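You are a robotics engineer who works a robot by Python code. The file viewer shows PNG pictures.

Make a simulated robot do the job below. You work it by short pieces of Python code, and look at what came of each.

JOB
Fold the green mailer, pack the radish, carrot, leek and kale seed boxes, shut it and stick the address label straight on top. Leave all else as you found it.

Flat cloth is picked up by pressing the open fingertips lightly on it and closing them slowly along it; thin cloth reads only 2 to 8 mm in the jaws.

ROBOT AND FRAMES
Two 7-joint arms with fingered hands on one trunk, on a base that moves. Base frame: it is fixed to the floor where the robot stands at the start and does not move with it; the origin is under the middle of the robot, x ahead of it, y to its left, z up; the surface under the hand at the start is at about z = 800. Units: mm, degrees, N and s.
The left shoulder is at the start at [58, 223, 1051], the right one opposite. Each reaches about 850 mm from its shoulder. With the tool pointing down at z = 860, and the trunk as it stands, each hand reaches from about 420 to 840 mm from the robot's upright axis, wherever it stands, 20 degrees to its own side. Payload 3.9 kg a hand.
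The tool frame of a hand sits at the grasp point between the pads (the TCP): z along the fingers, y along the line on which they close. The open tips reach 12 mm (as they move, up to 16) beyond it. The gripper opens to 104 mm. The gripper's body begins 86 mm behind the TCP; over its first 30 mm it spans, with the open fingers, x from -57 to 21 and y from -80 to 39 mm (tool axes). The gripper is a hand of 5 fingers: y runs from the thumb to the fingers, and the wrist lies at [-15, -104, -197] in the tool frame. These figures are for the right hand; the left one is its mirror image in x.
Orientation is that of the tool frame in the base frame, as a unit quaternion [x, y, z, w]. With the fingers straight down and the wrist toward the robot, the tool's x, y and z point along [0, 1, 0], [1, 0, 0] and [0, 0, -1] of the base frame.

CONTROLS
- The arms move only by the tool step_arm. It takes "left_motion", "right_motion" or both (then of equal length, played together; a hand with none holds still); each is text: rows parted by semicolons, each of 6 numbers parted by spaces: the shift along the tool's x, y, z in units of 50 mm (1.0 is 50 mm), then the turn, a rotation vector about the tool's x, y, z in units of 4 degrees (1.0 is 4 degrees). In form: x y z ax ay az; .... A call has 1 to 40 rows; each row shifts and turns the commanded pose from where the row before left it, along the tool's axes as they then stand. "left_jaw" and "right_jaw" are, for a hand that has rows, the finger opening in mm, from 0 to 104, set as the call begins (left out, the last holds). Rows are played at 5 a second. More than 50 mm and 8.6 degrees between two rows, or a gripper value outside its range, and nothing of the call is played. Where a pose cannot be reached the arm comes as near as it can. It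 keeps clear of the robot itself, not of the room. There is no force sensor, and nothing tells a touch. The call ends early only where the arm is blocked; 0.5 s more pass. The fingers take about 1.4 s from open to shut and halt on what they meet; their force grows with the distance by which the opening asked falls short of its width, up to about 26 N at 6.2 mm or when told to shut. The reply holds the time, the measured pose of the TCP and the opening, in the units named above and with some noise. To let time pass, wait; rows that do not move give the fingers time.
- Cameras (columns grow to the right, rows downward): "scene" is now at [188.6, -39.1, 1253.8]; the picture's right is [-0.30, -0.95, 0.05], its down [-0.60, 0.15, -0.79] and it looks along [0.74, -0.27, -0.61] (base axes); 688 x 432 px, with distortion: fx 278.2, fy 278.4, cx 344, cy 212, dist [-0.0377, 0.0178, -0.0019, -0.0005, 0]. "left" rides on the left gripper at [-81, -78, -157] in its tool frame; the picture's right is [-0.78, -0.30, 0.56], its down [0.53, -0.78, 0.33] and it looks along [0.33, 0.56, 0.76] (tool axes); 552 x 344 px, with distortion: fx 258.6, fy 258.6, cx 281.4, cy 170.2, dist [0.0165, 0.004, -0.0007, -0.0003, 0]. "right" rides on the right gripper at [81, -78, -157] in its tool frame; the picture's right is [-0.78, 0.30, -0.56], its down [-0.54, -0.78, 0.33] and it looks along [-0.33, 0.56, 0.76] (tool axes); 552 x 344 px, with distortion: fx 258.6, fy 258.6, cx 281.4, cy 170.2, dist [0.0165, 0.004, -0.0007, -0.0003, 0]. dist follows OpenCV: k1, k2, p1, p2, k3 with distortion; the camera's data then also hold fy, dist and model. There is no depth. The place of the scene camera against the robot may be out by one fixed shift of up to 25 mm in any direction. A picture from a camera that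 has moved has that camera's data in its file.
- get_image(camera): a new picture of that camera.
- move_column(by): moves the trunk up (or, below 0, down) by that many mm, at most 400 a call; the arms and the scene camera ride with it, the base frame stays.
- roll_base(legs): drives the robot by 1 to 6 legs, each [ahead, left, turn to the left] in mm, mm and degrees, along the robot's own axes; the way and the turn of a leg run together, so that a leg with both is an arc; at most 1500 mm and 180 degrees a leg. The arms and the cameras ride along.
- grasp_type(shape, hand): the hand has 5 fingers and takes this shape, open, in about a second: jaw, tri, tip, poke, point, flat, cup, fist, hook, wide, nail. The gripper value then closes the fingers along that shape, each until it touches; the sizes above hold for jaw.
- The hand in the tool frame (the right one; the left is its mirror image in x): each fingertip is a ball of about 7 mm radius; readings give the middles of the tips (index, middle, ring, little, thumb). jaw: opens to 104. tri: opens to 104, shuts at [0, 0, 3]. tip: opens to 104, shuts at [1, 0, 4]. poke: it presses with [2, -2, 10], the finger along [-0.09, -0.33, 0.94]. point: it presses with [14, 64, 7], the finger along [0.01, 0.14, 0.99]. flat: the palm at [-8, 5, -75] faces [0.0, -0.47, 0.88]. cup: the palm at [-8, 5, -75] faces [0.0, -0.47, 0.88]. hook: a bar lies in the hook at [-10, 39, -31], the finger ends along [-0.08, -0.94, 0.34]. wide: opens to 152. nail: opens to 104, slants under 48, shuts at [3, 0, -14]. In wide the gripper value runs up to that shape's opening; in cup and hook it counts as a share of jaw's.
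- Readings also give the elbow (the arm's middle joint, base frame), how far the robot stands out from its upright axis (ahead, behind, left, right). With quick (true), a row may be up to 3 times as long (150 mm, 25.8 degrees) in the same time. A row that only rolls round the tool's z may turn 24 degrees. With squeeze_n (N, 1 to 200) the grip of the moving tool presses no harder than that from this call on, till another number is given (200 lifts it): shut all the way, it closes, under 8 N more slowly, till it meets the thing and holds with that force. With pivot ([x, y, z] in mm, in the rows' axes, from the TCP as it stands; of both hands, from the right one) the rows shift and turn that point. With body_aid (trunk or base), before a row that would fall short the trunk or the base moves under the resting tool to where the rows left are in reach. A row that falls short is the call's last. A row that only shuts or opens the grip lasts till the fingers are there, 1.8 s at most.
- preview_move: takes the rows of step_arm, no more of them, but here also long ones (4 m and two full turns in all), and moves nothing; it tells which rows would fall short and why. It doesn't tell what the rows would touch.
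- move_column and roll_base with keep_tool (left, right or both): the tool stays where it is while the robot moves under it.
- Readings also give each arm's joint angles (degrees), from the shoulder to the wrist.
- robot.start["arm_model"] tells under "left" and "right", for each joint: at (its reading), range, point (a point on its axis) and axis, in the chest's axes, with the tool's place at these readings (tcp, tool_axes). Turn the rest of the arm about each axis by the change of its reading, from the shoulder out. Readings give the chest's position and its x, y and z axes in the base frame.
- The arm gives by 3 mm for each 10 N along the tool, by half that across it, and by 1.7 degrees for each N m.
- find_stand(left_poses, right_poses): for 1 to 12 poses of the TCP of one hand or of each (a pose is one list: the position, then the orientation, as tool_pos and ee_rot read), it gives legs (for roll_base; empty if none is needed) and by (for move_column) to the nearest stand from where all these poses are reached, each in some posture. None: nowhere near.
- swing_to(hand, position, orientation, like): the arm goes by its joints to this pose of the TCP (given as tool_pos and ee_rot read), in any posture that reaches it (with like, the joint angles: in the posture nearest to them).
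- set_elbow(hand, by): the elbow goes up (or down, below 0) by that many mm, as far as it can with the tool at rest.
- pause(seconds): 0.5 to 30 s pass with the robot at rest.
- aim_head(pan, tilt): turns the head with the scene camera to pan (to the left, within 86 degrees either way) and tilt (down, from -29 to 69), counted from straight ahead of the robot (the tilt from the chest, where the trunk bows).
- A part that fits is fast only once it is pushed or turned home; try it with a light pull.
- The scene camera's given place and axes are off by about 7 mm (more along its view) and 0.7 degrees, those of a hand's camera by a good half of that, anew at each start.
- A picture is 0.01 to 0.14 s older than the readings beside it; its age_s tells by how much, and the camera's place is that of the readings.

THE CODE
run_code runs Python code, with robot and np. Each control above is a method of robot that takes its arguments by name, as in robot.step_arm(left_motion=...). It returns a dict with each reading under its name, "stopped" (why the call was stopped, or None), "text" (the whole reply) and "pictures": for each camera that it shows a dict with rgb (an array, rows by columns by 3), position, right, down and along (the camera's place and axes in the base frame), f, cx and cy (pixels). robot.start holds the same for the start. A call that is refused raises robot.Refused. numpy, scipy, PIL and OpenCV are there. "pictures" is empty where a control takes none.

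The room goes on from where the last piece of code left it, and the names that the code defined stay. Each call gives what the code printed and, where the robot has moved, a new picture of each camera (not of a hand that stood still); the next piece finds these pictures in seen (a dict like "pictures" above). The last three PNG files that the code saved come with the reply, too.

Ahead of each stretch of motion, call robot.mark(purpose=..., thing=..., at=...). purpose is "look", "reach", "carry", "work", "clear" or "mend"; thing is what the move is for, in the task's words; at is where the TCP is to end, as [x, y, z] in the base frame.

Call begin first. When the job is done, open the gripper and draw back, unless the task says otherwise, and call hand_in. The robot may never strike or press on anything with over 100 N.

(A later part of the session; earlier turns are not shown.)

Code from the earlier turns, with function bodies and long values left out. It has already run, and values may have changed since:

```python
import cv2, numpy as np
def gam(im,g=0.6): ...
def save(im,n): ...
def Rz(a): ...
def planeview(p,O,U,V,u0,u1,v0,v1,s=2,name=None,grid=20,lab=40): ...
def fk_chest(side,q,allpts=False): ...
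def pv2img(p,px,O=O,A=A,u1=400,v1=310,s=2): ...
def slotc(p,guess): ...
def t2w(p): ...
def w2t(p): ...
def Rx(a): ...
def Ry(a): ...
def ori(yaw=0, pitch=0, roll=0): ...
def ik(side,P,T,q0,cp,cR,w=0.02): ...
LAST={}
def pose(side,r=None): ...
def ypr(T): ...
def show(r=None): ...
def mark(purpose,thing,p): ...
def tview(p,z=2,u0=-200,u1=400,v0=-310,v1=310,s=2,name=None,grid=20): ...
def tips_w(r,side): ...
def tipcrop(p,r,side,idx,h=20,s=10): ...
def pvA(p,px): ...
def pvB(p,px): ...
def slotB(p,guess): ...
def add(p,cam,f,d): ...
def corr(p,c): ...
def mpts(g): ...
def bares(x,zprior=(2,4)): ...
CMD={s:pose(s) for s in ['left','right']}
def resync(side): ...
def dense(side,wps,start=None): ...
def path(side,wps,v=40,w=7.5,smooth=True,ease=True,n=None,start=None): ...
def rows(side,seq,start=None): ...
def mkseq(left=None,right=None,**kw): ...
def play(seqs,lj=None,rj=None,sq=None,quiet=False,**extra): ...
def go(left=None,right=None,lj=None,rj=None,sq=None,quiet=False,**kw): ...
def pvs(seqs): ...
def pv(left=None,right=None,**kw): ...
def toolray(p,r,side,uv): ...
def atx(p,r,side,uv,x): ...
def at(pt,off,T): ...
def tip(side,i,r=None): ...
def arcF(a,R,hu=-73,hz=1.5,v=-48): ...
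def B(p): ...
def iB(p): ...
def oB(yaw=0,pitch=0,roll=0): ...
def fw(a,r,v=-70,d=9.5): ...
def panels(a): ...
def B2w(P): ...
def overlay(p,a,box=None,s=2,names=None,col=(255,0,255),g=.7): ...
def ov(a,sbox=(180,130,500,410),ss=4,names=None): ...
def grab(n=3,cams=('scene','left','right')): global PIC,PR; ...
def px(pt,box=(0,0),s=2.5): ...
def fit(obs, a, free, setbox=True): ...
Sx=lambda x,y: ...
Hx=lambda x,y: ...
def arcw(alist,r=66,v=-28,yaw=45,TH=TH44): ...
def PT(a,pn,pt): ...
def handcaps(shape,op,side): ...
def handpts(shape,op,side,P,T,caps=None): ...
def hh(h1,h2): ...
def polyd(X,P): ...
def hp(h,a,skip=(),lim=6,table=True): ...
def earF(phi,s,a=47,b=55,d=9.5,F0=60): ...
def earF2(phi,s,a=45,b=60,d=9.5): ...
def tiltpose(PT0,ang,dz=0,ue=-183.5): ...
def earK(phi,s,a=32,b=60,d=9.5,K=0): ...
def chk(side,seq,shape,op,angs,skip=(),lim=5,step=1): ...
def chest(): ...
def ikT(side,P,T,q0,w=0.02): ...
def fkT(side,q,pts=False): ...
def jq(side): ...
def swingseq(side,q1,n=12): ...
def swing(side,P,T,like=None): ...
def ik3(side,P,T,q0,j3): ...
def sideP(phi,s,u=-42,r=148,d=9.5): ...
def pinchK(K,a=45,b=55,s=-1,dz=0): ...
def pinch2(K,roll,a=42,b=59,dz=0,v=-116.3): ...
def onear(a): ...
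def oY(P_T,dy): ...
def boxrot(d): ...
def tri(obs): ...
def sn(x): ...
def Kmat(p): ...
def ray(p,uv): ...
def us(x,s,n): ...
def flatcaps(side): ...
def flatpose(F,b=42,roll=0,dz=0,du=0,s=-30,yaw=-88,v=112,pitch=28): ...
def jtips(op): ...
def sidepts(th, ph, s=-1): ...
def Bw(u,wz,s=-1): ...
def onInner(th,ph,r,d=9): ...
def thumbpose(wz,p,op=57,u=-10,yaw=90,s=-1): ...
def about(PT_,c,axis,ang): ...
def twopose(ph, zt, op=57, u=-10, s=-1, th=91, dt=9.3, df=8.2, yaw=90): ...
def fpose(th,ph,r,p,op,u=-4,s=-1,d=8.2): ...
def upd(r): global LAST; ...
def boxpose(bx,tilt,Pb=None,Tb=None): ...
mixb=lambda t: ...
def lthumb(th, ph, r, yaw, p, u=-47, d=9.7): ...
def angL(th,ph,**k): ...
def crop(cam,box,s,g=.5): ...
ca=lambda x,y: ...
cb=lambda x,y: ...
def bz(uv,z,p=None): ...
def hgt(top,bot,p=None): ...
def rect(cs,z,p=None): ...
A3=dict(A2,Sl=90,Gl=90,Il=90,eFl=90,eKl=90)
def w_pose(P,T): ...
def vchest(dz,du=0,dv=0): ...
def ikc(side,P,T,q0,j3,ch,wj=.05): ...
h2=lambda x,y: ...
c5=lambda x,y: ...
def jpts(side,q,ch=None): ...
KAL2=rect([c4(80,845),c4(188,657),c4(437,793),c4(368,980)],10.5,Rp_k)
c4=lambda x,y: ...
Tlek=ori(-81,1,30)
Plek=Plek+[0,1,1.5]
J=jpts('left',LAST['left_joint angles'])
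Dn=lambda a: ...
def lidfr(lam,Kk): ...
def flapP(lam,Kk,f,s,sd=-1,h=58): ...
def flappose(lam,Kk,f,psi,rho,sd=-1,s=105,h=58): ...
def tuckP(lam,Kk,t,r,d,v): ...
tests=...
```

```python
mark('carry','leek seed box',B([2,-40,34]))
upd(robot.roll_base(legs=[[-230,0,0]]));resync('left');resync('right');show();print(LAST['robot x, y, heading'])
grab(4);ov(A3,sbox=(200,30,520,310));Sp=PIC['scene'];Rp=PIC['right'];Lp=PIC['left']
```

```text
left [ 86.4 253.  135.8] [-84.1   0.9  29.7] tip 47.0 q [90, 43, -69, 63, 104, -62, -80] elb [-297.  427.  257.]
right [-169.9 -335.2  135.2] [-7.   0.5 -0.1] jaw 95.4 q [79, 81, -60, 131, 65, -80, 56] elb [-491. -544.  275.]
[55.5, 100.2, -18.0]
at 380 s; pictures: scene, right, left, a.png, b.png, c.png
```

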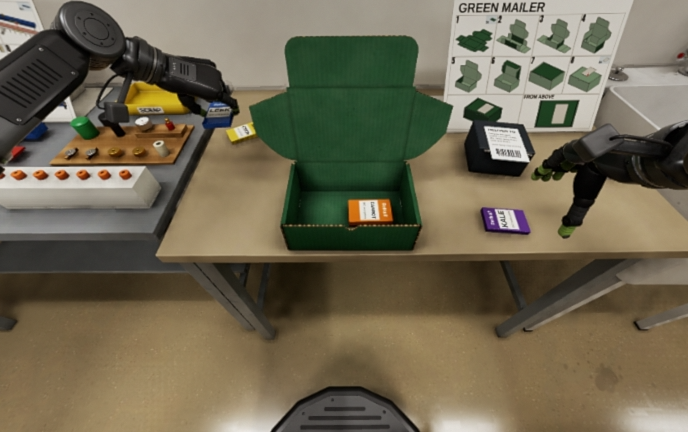

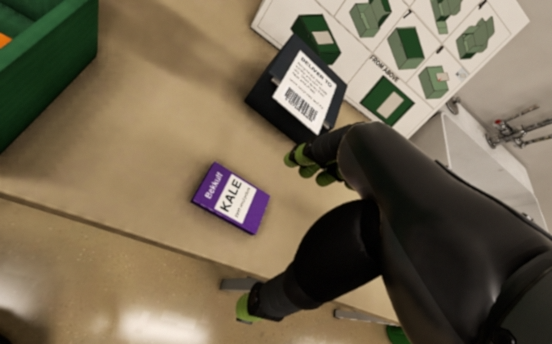

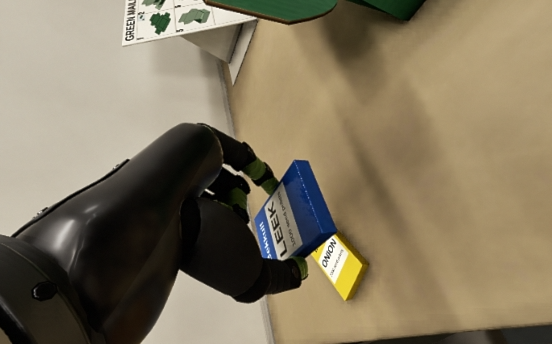

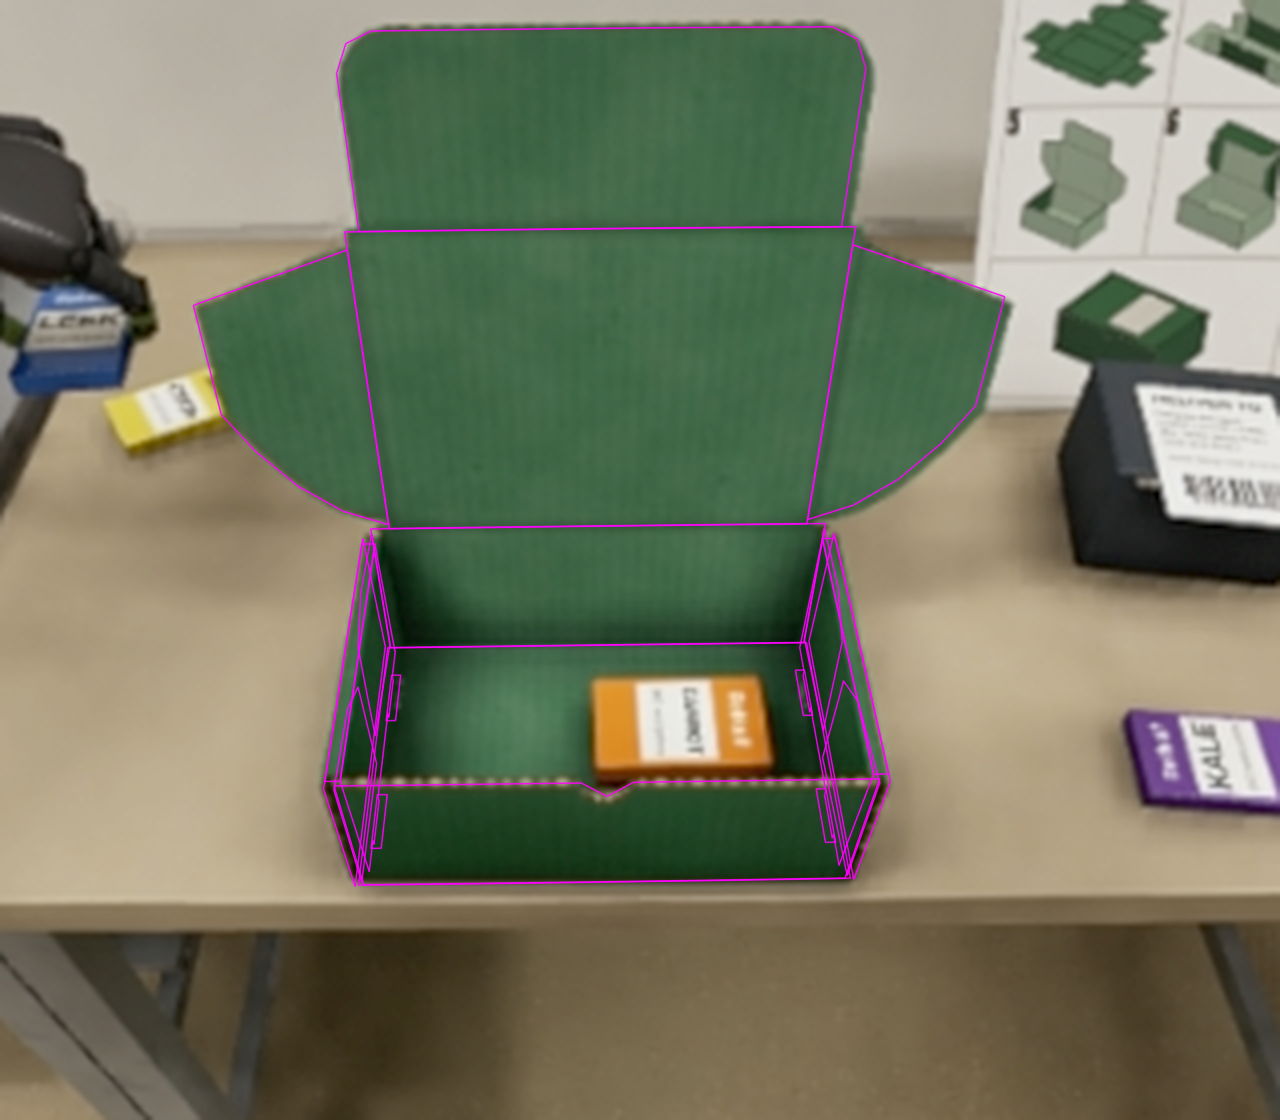

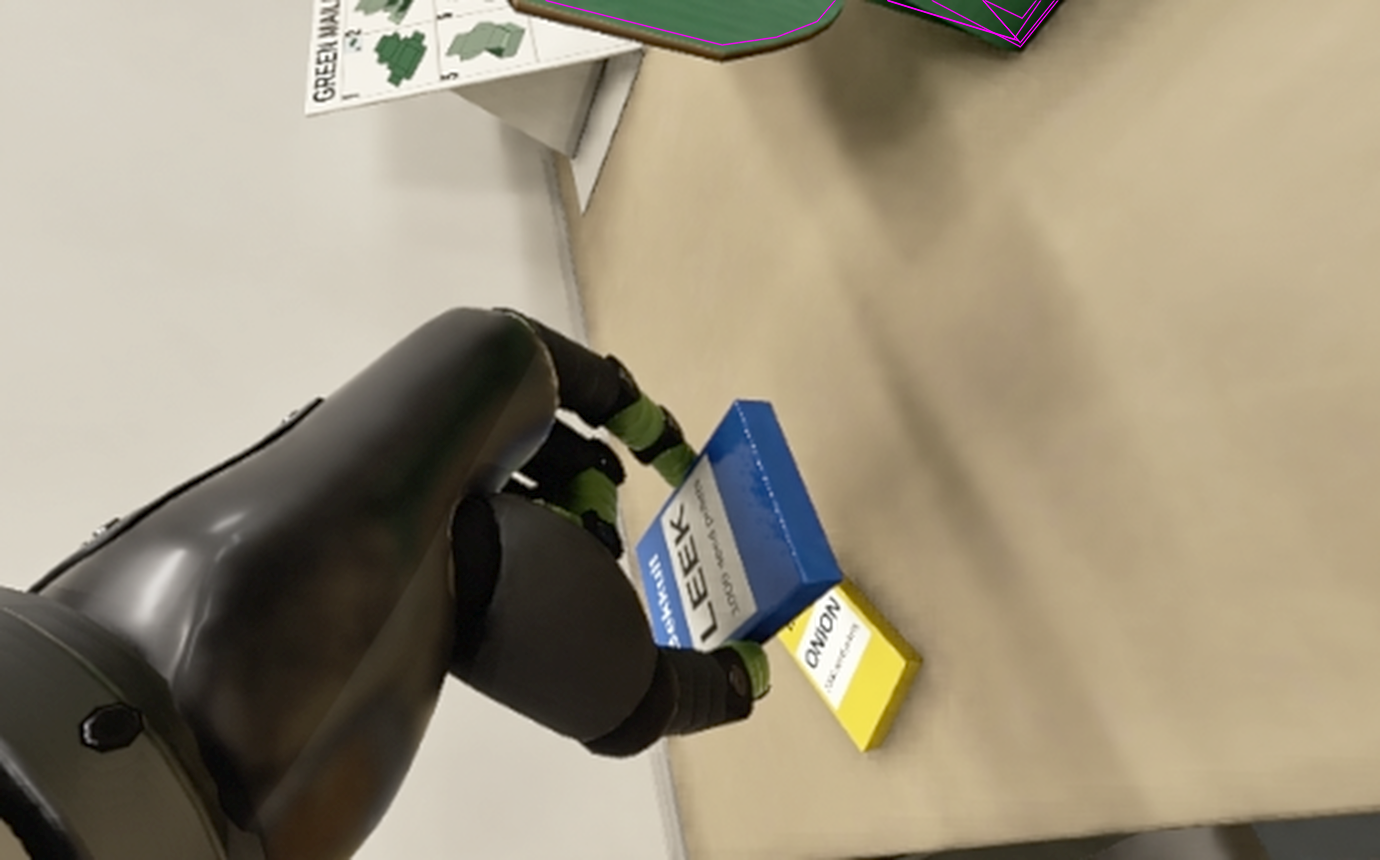

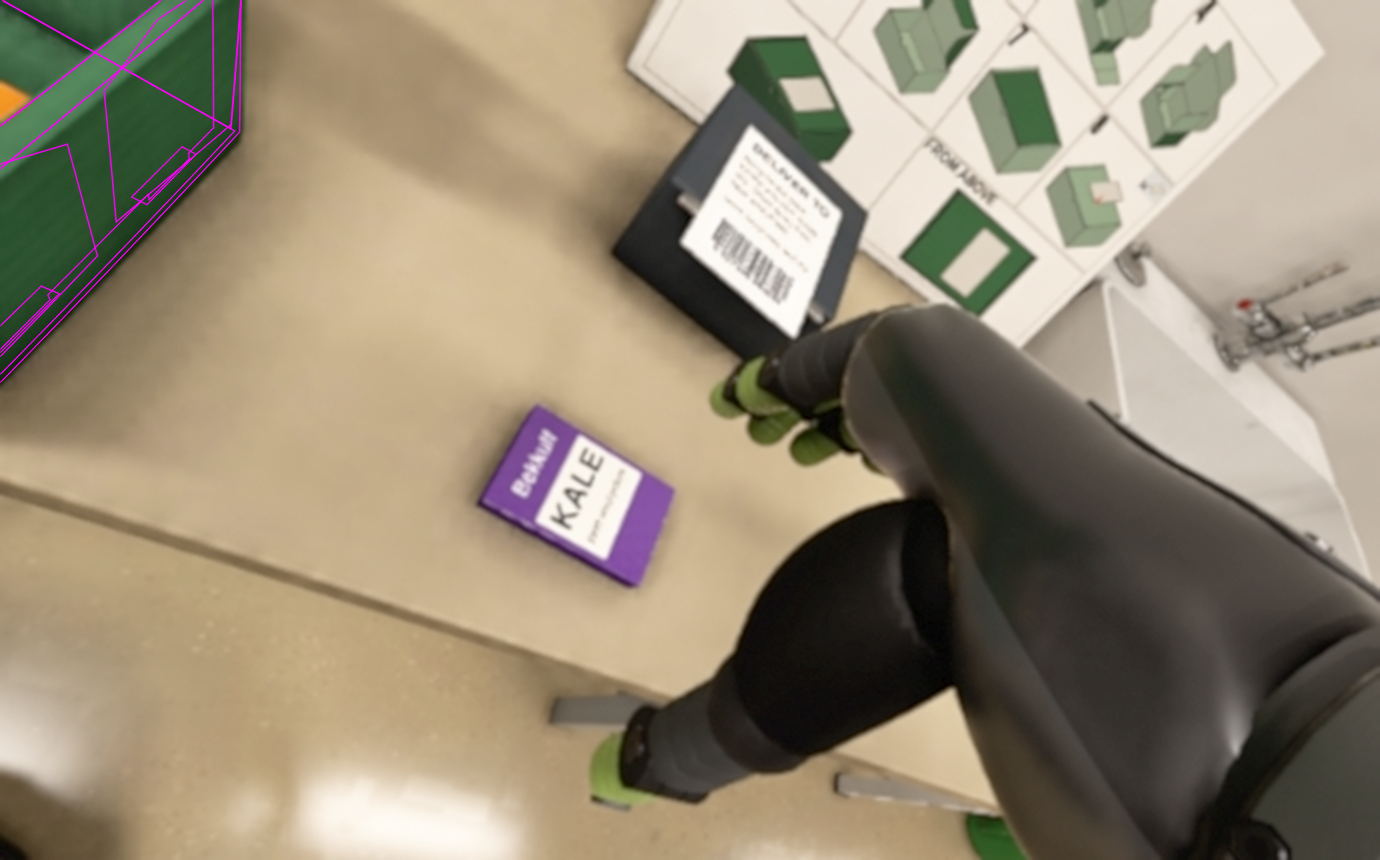

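```python
KAL3=rect([Hx(483,499),Hx(539,404),Hx(675,491),Hx(638,584)],10.5,Rp)
KAL=(KAL2+KAL3)/2;Tkal=ori(-7.4,1);Pkal=np.r_[KAL,12.8]+Tkal@[5,0,0]
Tl=oB(-90,1,30);Pl=B([1.3,-40.4,35.5])
Lw=[(np.array([0,245,136.]),ori(-86,1,30)),(np.array([-75,180,134.]),ori(-89,1,30)),(np.array([-97,60,128.]),Tl),(Pl+[-1,22,80],Tl),(Pl+[0,1,52],Tl),(Pl+[0,0,18],Tl)]
sl=path('left',Lw,v=38);sl+=path('left',[(Pl,Tl)],v=9,start=sl[-1],ease=False)
sr=path('right',[(Pkal+[-14,0,62],Tkal),(Pkal+[0,0,25],Tkal),(Pkal+[0,0,4],Tkal)],v=14,n=len(sl)-3)
pvs({'left':sl,'right':sr});chk('left',sl,'jaw',52,A3,lim=8)
print(min(hh(handpts('jaw',52,'left',*a),handpts('jaw',74,'right',*b))[0] for a,b in zip(sl,sr+[sr[-1]]*9)))
mark('carry','leek seed box',Pl)
play({'left':sl,'right':sr},rj=76)
```

```text
[[-136.0, -296.0], [-82.0, -304.0], [-93.0, -386.0], [-146.0, -378.0]] c [-114.  -341.1] len 54.5 82.8 ang -7.8 -97.3
17 rows: every row is in reach
left fingertips at the last pose, as now bent (base frame): [[507.0, -141.0, 832.0], [496.0, -102.0, 891.0], [507.0, -103.0, 904.0], [514.0, -104.0, 914.0], [528.0, -81.0, 833.0]]
right fingertips at the last pose, as now bent (base frame): [[467.0, -384.0, 814.0], [460.0, -399.0, 814.0], [452.0, -414.0, 817.0], [446.0, -428.0, 836.0], [362.0, -341.0, 814.0]]
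131
left [-95.5 -64.1  38.3] [-90.    0.9  30.2] err [ 0.2 -0.7  2.8] [ 0.1 -0.2  0. ] w 47.0 q [81, 25, -83, 106, 54, -51, -14]
right [-114.9 -336.6   17.6] [-7.5  0.9 -0. ] err [-1.1 -0.4  0.8] [-0.   0.1 -0.1] w 78.1 q [66, 72, -68, 119, 46, -66, 60]
at 384 s; pictures: scene, right, left
```

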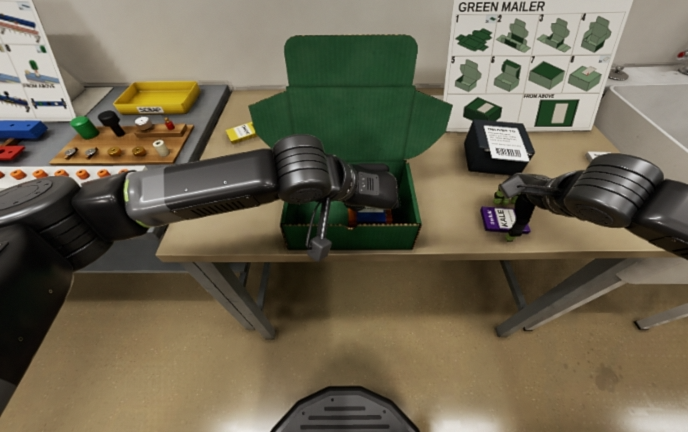

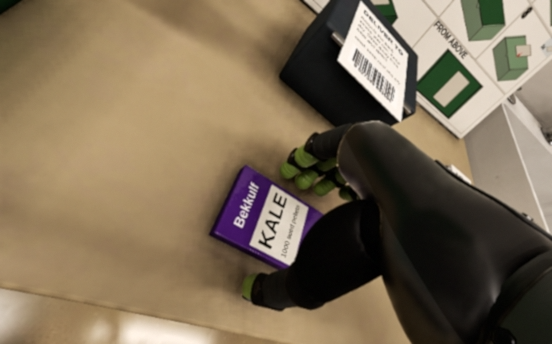

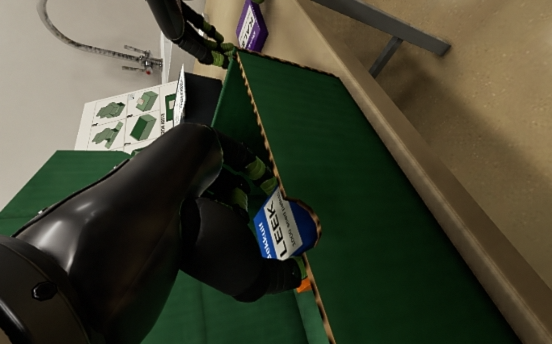

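```python
mark('reach','kale seed box',Pkal)
P_,T_=CMD['left'];Pr_,Tr_=CMD['right']
play({'left':[(P_-[0,0,2.5],T_)]*2,'right':[(Pr_+[1,0,-4.6],Tr_)]*2},lj=66,rj=0,sq=12)
print(LAST['right_fingertips'])
```

```text
left [-95.5 -64.6  38. ] [-90.1   1.2  30.6] err [ 0.2 -1.2  5. ] [-0.2 -0.6 -0.1] w 54.8 q [81, 25, -83, 105, 54, -50, -14]
right [-110.7 -334.2   12.3] [-7.5  0.9 -0. ] err [2.  2.  0.1] [-0.   0.1 -0.1] w 62.1 q [65, 72, -68, 118, 46, -66, 60]
[[5.3, 36.9, 4.3], [-11.9, 35.7, 4.6], [-27.9, 33.5, -0.6], [-43.2, 37.1, -11.6], [0.4, -39.6, 2.9]]
at 385 s; pictures: scene, right, left
```

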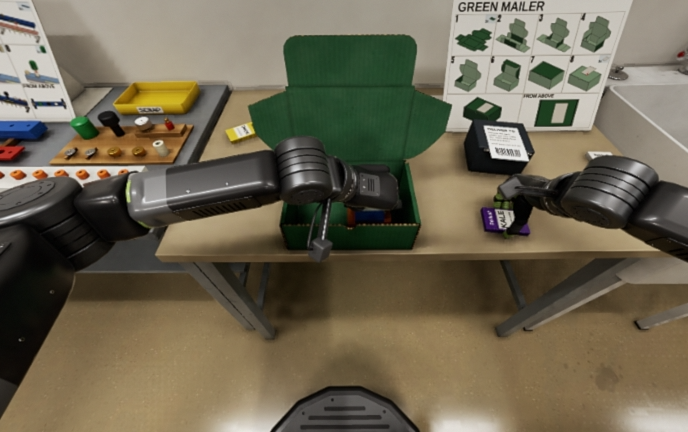

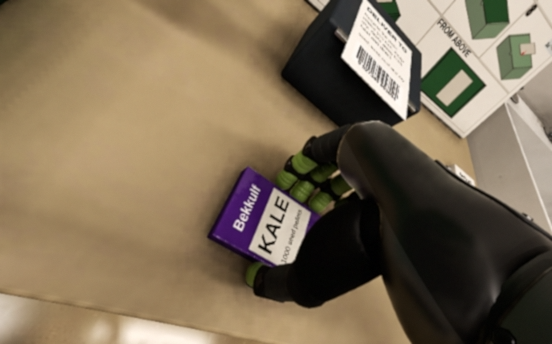

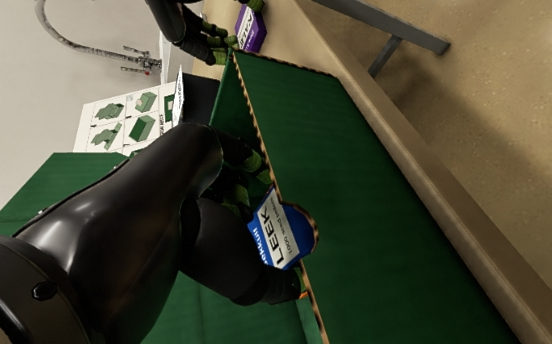

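```python
P_,T_=CMD['left'];Pr_,Tr_=CMD['right']
play({'left':[(P_+[0,0,4.5],T_),(P_+[0,0,6],T_)],'right':[(Pr_+[-1,-1,1.3],Tr_)]*2},lj=66,rj=0,sq=14)
print(LAST['right_fingertips'],LAST['left_fingertips'])
```

```text
left [-95.5 -64.8  39.3] [-90.1   0.8  30.1] err [ 0.2 -1.4  0.3] [ 0.2 -0.1 -0.1] w 53.5 q [81, 25, -83, 106, 55, -51, -14]
right [-113.2 -336.4   13.7] [-7.5  0.9 -0. ] err [0.6 0.9 0.2] [-0.   0.1 -0.1] w 48.0 q [65, 72, -68, 119, 46, -66, 60]
[[6.3, 28.1, 3.8], [-11.2, 29.4, 3.5], [-27.6, 29.0, -0.6], [-41.3, 23.4, -12.1], [0.3, -37.0, 2.8]] [[0.2, 33.0, 3.6], [9.4, -4.3, -51.0], [23.7, -7.2, -59.0], [36.3, -8.0, -64.5], [1.0, -36.3, 3.6]]
at 387 s; pictures: scene, right, left
```

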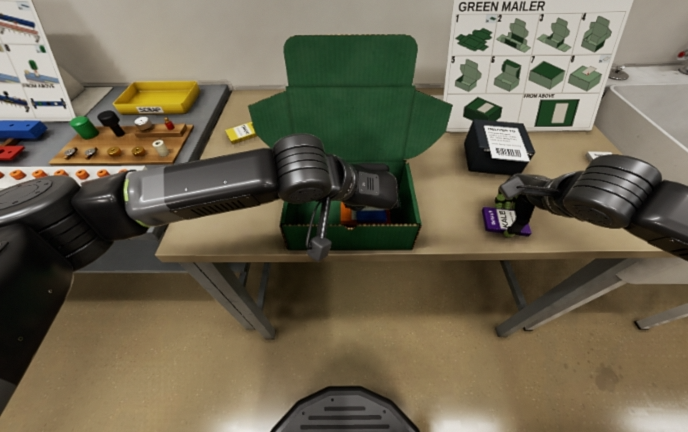

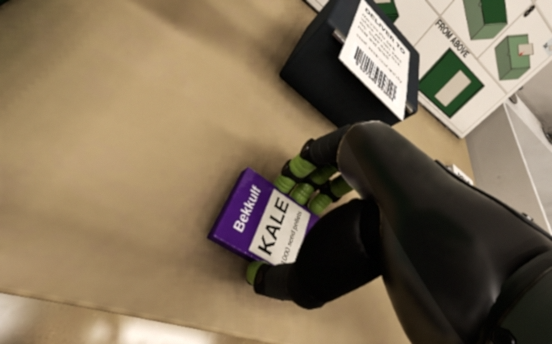

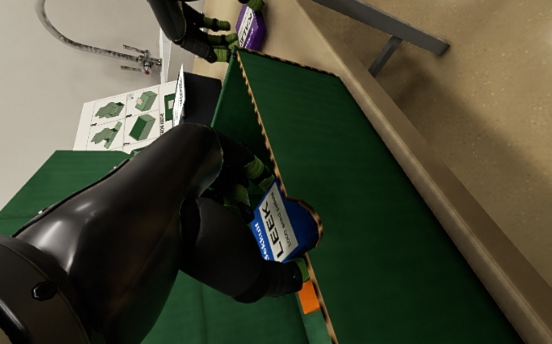

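```python
P_,T_=CMD['left']
mark('clear','leek seed box',P_+[0,4,3])
play({'left':[(P_+[0,2,1.5],T_),(P_+[0,4,2.5],T_),(P_+[0,4,2.5],T_)]},lj=74,sq=200)
print(LAST['left_fingertips'])
grab(3);crop('scene',(300,150,430,250),9,.6).save('a.png');crop('left',(180,100,400,340),4,.7).save('b.png')
```

```text
left [-95.  -60.3  41.2] [-90.    0.9  30.1] err [ 0.7 -0.9 -0.3] [ 0.1 -0.1  0. ] w 74.2 q [81, 26, -83, 106, 55, -51, -14]
[[0.1, 44.0, 4.6], [9.1, -4.0, -47.9], [22.9, -7.0, -57.0], [36.3, -7.7, -63.4], [-0.3, -45.5, 3.1]]
at 388 s; pictures: scene, left, a.png, b.png
```

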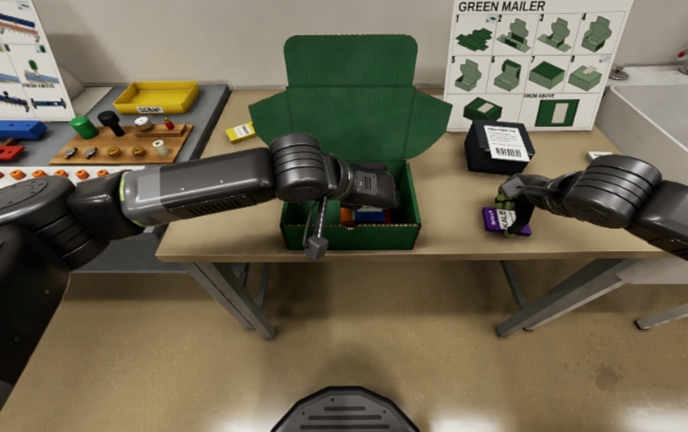

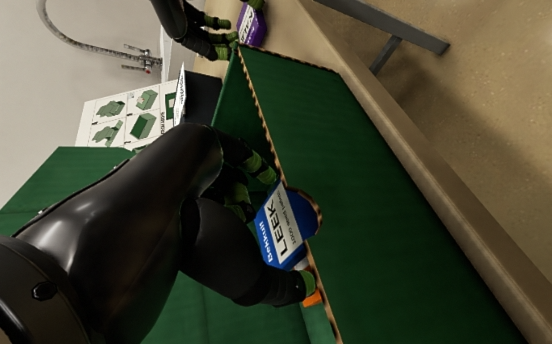

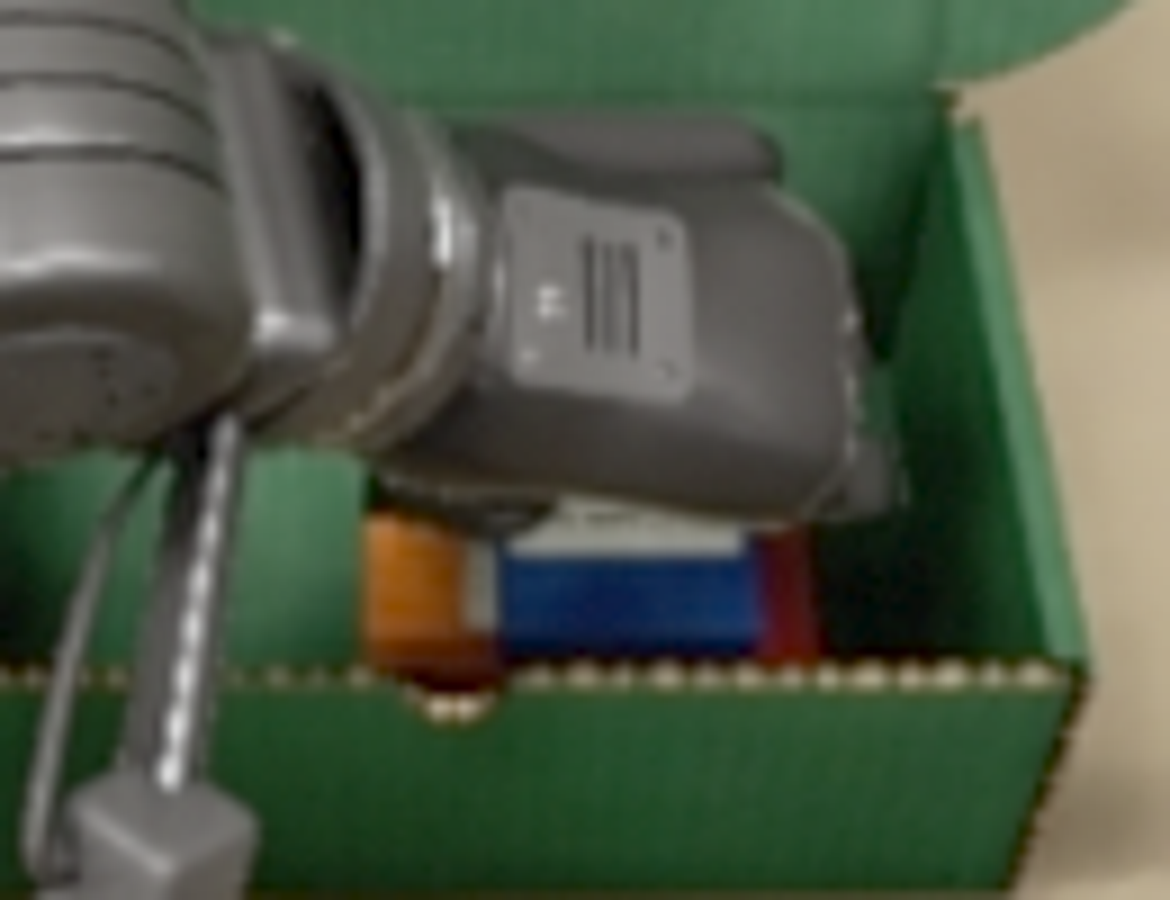

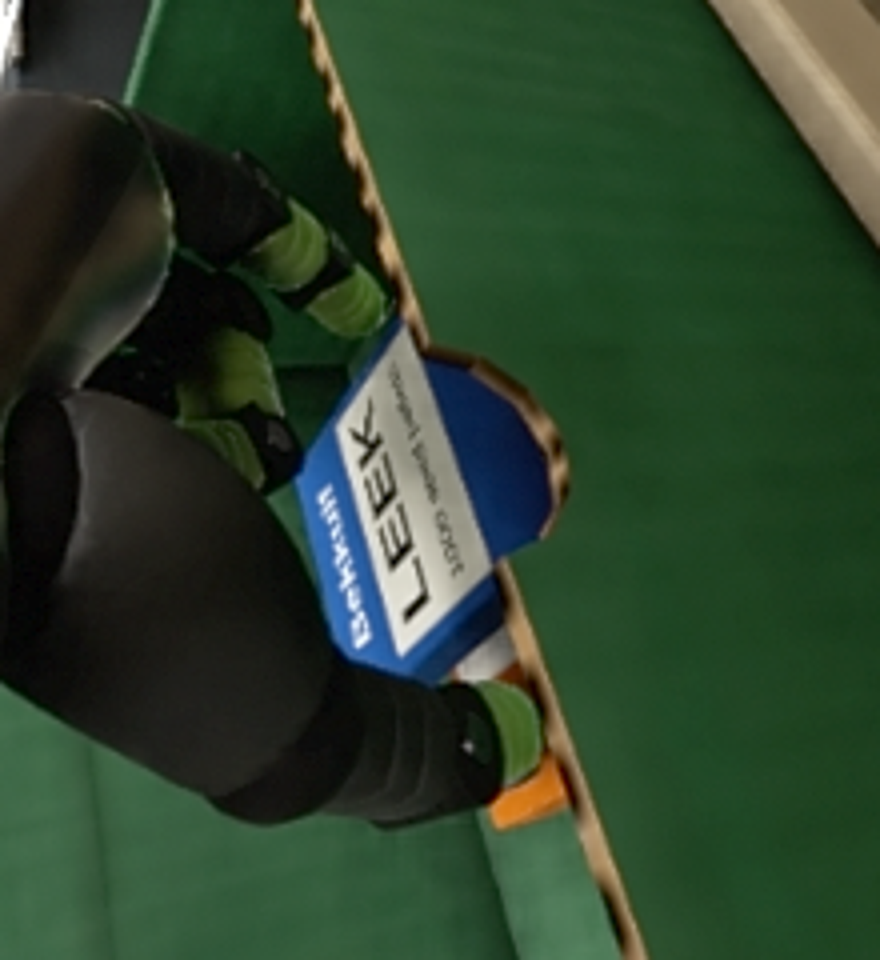

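```python
show()
def tipcaps(op,side):
    m=1 if side=='right' else -1;o=op/2
    V=lambda x,y,z:np.array([x*m,y,z],float)
    C=[c for c in handcaps('nail',44,side) if c[0] not in('idx','idxT','th','thT')]
    C+=[('idx',V(5,22,-76),V(2,33+.42*o,-38),9),('idx',V(2,33+.42*o,-38),V(1,22+.7*o,-14),8),('idxT',V(1,22+.7*o,-14),V(0,o+7,3.5),7),
        ('th',V(0,-35,-95),V(0,-46-.15*o,-58),14),('th',V(0,-46-.15*o,-58),V(0,-25-.65*o,-18),10),('thT',V(0,-25-.65*o,-18),V(0,-o-7.6,2.6),8.5)]
    return C
for c in handcaps('jaw',10,'right'):
    if c[0] in('idx','idxT','th','thT'): print(c[0],c[1].round(0),c[2].round(0),c[3])
def hT(side,P,T,op): return handpts('tip',op,side,P,T,caps=tipcaps(op,side))
Pf,Tf=flappose(96.5,83.5,0,15,45,1);preL=(Pf-48*Tf[:,2],Tf);print(iB(Pf),iB(preL[0]))
P_,T_=CMD['left'];Pr_,Tr_=CMD['right']
Lw=[(P_+[-1,0,35],T_),(P_+[-4,8,80],T_),(np.array([-108,50,142.]),ori(-66,1,14)),(np.array([-85,165,140.]),ori(-25,0,-18)),(preL[0]-[0,0,100],Tf)]
hov=(B([4,10,120]),oB(0,1))
Rw=[(Pr_+[0,0,28],Tr_),(Pr_+[2,40,85],ori(-6,1)),(np.array([-104,-190,124.]),ori(-3,1)),hov]
sq_=mkseq(Lw,Rw,v=38)
pvs(sq_)
for a,b in zip(sq_['left'],sq_['right']):
    hl=hT('left',*a,74);hr=handpts('jaw',50,'right',*b);print(iB(a[0]).round(0),iB(b[0]).round(0),hh(hl,hr),hp(hl,A3,lim=10),hp(hr,A3,lim=10))
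for dz in (25,50,75,100): print(dz,hp(hT('left',preL[0]-[0,0,100-dz],Tf,74),A3,lim=15))
```

```text
left [-95.  -60.3  41.2] [-90.    0.9  30.1] tip 74.2 q [81, 26, -83, 106, 55, -51, -14] elb [-259.  343.  202.]
right [-113.1 -336.3   13.7] [-7.5  0.9  0.1] jaw 48.0 q [65, 72, -68, 119, 46, -66, 60] elb [-454. -535.  229.]
idx [  6.  22. -76.] [  6.  37. -30.] 9
idx [  6.  37. -30.] [ 6. 26. -8.] 8
idxT [ 6. 26. -8.] [ 6. 12.  4.] 7
th [  0. -35. -95.] [  0. -35. -55.] 14
th [  0. -35. -55.] [  0. -26. -21.] 10
thT [  0. -26. -21.] [  0. -12.   2.] 8
[ 96.8586517  167.39054446 188.28245296] [ 88.07404201 200.17515415 222.22357846]
21 rows: every row is in reach
left fingertips at the last pose, as now bent (base frame): [[715.0, 85.0, 920.0], [670.0, 130.0, 950.0], [667.0, 148.0, 945.0], [667.0, 161.0, 941.0], [627.0, 90.0, 920.0]]
right fingertips at the last pose, as now bent (base frame): [[561.0, -67.0, 917.0], [557.0, -84.0, 917.0], [552.0, -100.0, 921.0], [542.0, -111.0, 933.0], [498.0, -53.0, 917.0]]
[  1. -36.  58.] [ -17. -314.   22.] (141, 'palm', 'cam') {} {}
[ -0. -36.  90.] [ -17. -314.   39.] (137, 'palm', 'cam') {} {}
[ -3. -27. 123.] [ -17. -310.   59.] (137, 'idx', 'cam') {} {}
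[ -6.  -7. 132.] [ -16. -300.   75.] (146, 'palm', 'cam') {} {}
[ -8.  22. 138.] [ -15. -286.   90.] (163, 'palm', 'cam') {} {}
[-10.  54. 141.] [ -15. -270.  101.] (179, 'palm', 'cam') {} {}
[-11.  78. 142.] [ -13. -251.  108.] (188, 'palm', 'cam') {} {}
[-10.  99. 142.] [ -12. -233.  114.] (198, 'palm', 'cam') {} {}
[ -8. 120. 142.] [ -10. -213.  119.] (208, 'palm', 'cam') {} {}
[ -5. 141. 142.] [  -9. -194.  122.] (213, 'cam', 'cam') {} {}
[ -1. 159. 141.] [  -7. -174.  124.] (208, 'cam', 'cam') {} {}
[  3. 173. 141.] [  -6. -154.  124.] (201, 'cam', 'cam') {} {}
[  8. 184. 140.] [  -5. -135.  124.] (193, 'cam', 'cam') {} {}
[ 13. 189. 140.] [  -4. -115.  124.] (181, 'cam', 'cam') {} {}
[ 20. 192. 139.] [ -2. -95. 124.] (169, 'cam', 'cam') {} {}
[ 30. 195. 137.] [ -1. -75. 123.] (158, 'cam', 'cam') {} {}
[ 41. 197. 134.] [  0. -55. 123.] (146, 'cam', 'cam') {} {}
[ 54. 198. 131.] [  1. -36. 122.] (134, 'cam', 'cam') {} {}
[ 68. 200. 127.] [  3. -16. 121.] (124, 'cam', 'cam') {} {}
[ 81. 200. 124.] [  3.   1. 121.] (115, 'cam', 'cam') {} {}
[ 88. 200. 122.] [  4.  10. 120.] (111, 'cam', 'cam') {} {}
25 {}
50 {}
75 {}
100 {}
at 388 s; pictures: scene
```

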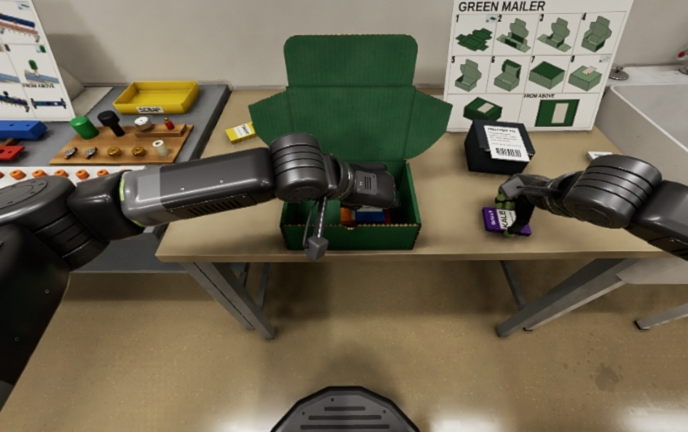

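```python
mark('carry','kale seed box',B([5,62,16]))
play(sq_);show()
grab(3);Rp=PIC['right'];Sp=PIC['scene'];crop('right',(100,60,380,344),4,.7).save('b.png');crop('scene',(270,150,430,260),8,.6).save('a.png')
```

```text
left [ -6.7 176.6 121.5] [ 15.1   0.1 -45.3] err [ 2.2 -0.6 -0.7] [-0.2 -0.2  0.1] w 74.2 q [72, 59, -64, 106, 60, -45, 82]
right [-93.1 -15.7 121.1] [-0.1  1.3  0.3] err [-0.1 -2.7  1.1] [ 0.3 -0.3 -0.1] w 46.3 q [87, 20, -72, 108, 46, -100, 77]
left [ -6.7 176.6 121.5] [ 15.1   0.1 -45.3] tip 74.2 q [72, 59, -64, 106, 60, -45, 82] elb [-378.  489.  217.]
right [-93.1 -15.7 121.1] [-0.1  1.3  0.3] jaw 46.3 q [87, 20, -72, 108, 46, -100, 77] elb [-244. -319.  233.]
at 394 s; pictures: scene, right, left, b.png, a.png
```

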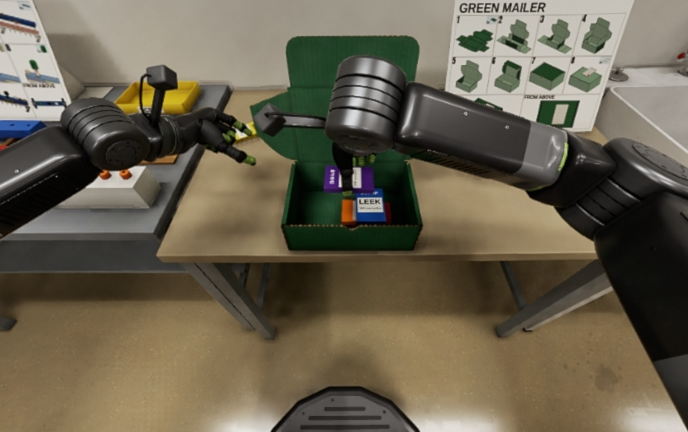

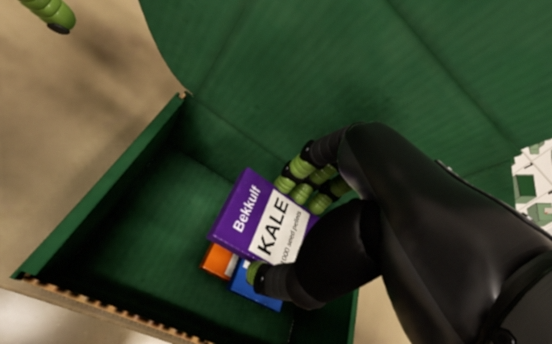

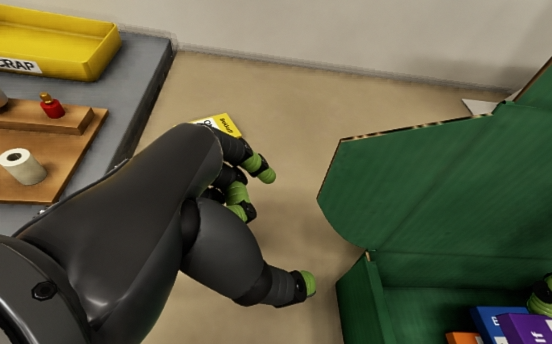

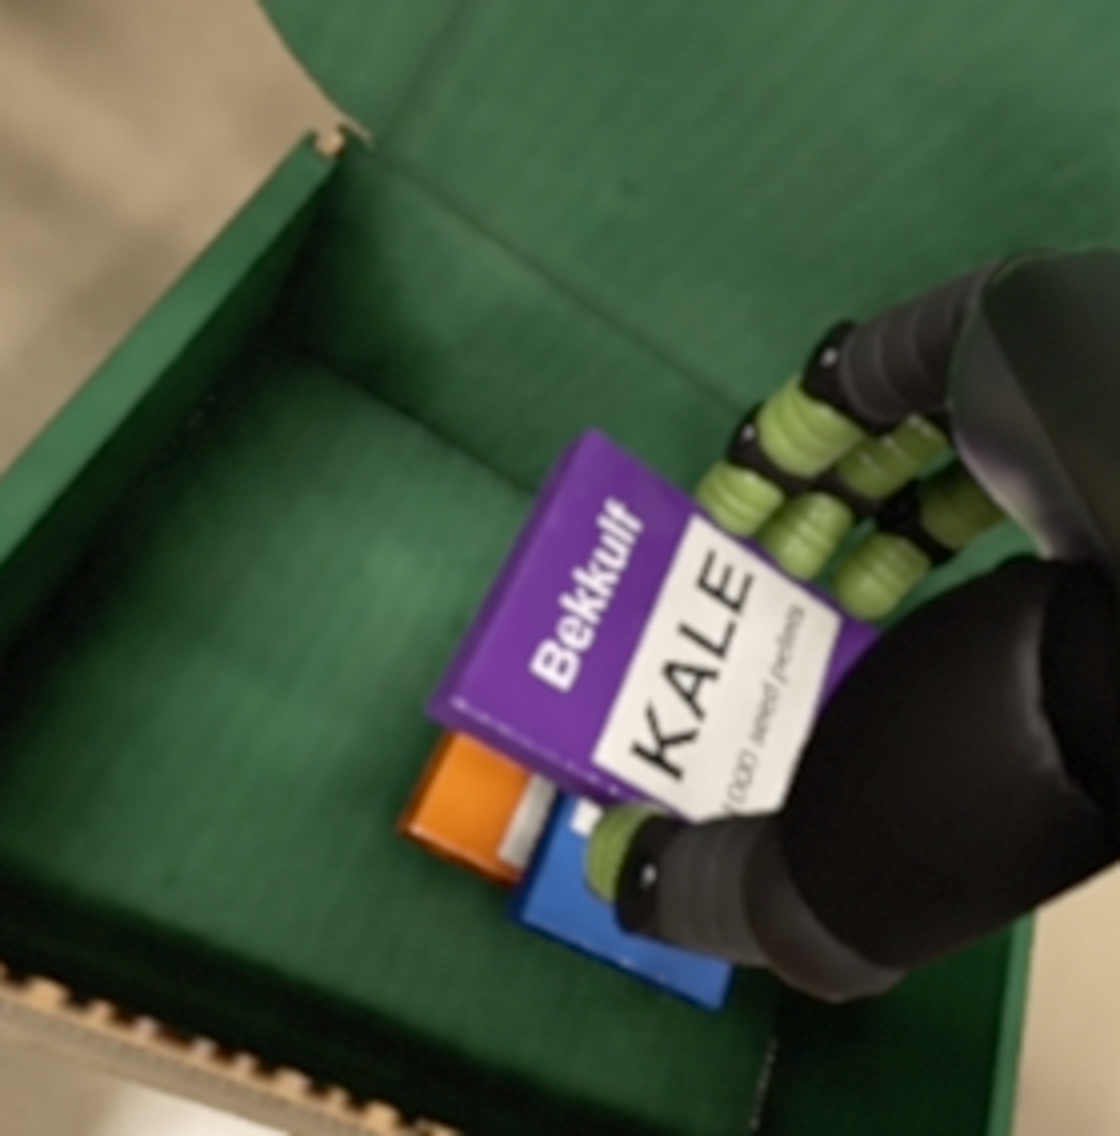

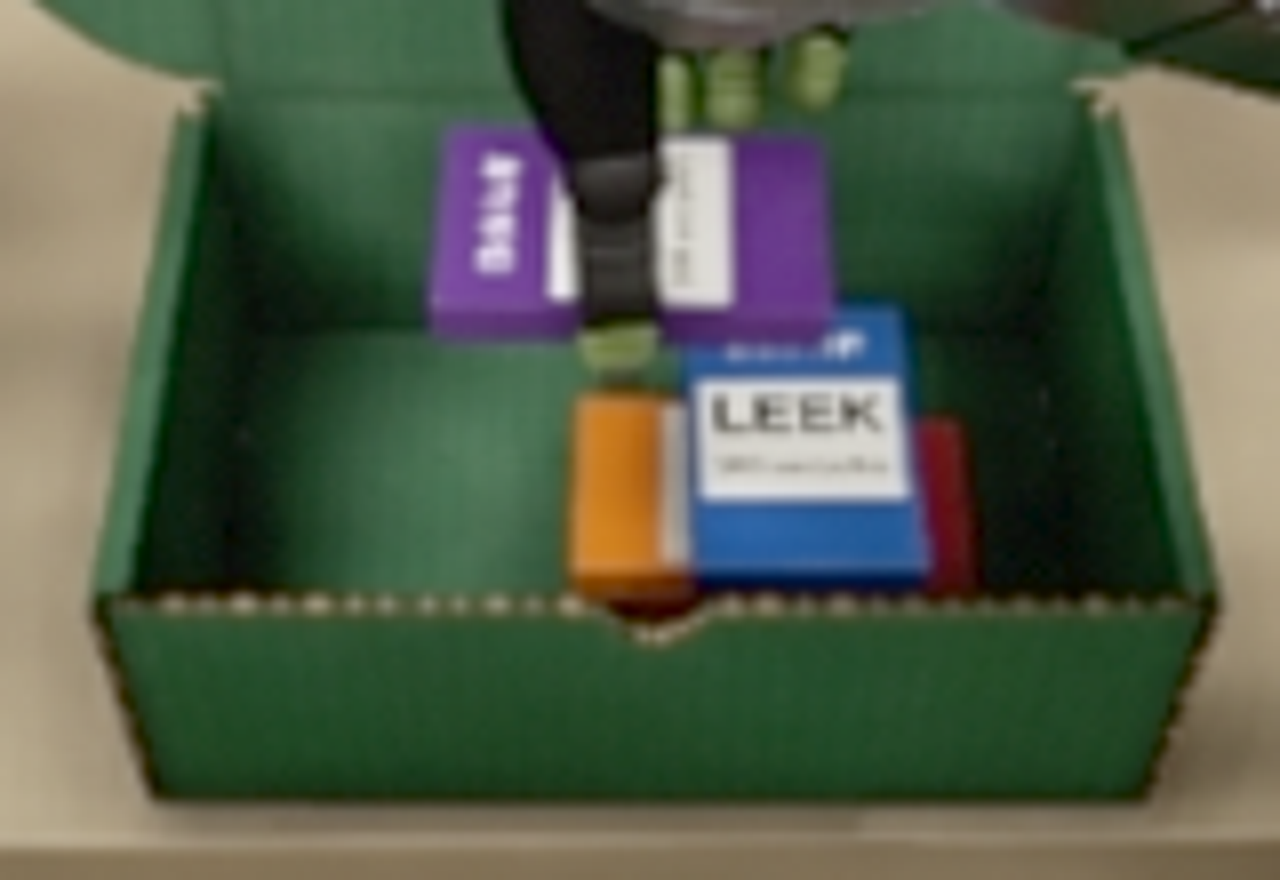

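```python
cs8=lambda x,y:np.array([270+(x+.5)/8-.5,150+(y+.5)/8-.5]);c4=lambda x,y:np.array([100+(x+.5)/4-.5,60+(y+.5)/4-.5])
for n_,s_,r_ in [('carrot FL',cs8(571,570),c4(405,822)),('leek FL',cs8(693,560),c4(521,914)),('leek FR',cs8(930,565),c4(722,1003)),('kale FL',cs8(433,305),c4(441,698)),('kale BL',cs8(448,127),c4(594,428))]:
    X,e=tri([(Sp,s_),(Rp,r_)]);print(n_,iB(X).round(1),e)
print('kale right',iB(bz(cs8(836,315),119)),iB(bz(cs8(830,135),119)),'tcp',iB(pose('right')[0]))
print('left inner wall foot',iB(bz(c4(203,412),3,Rp)),'right',iB(bz(c4(765,1080),3,Rp)))
ov(A3,sbox=(200,30,520,310))
```

```text
carrot FL [-26.3  19.6  27.6] [0.5, 0.5]
leek FL [-36.   -8.7  43.3] [1.2, 1.2]
leek FR [-35.6 -65.5  40.1] [0.7, 0.7]
kale FL [-27.2  47.7 122.9] [0.8, 0.8]
kale BL [ 24.3  45.3 126.1] [0.1, 0.1]
kale right [-27.1734322  -37.84774718 119.        ] [ 28.17371231 -40.88597178 119.        ] tcp [  3.91029701   7.32973523 121.1       ]
left inner wall foot [ 46.01631442 106.06753956   3.        ] right [ -43.01998306 -108.3685424     3.        ]
at 394 s; pictures: a.png, b.png, c.png
```

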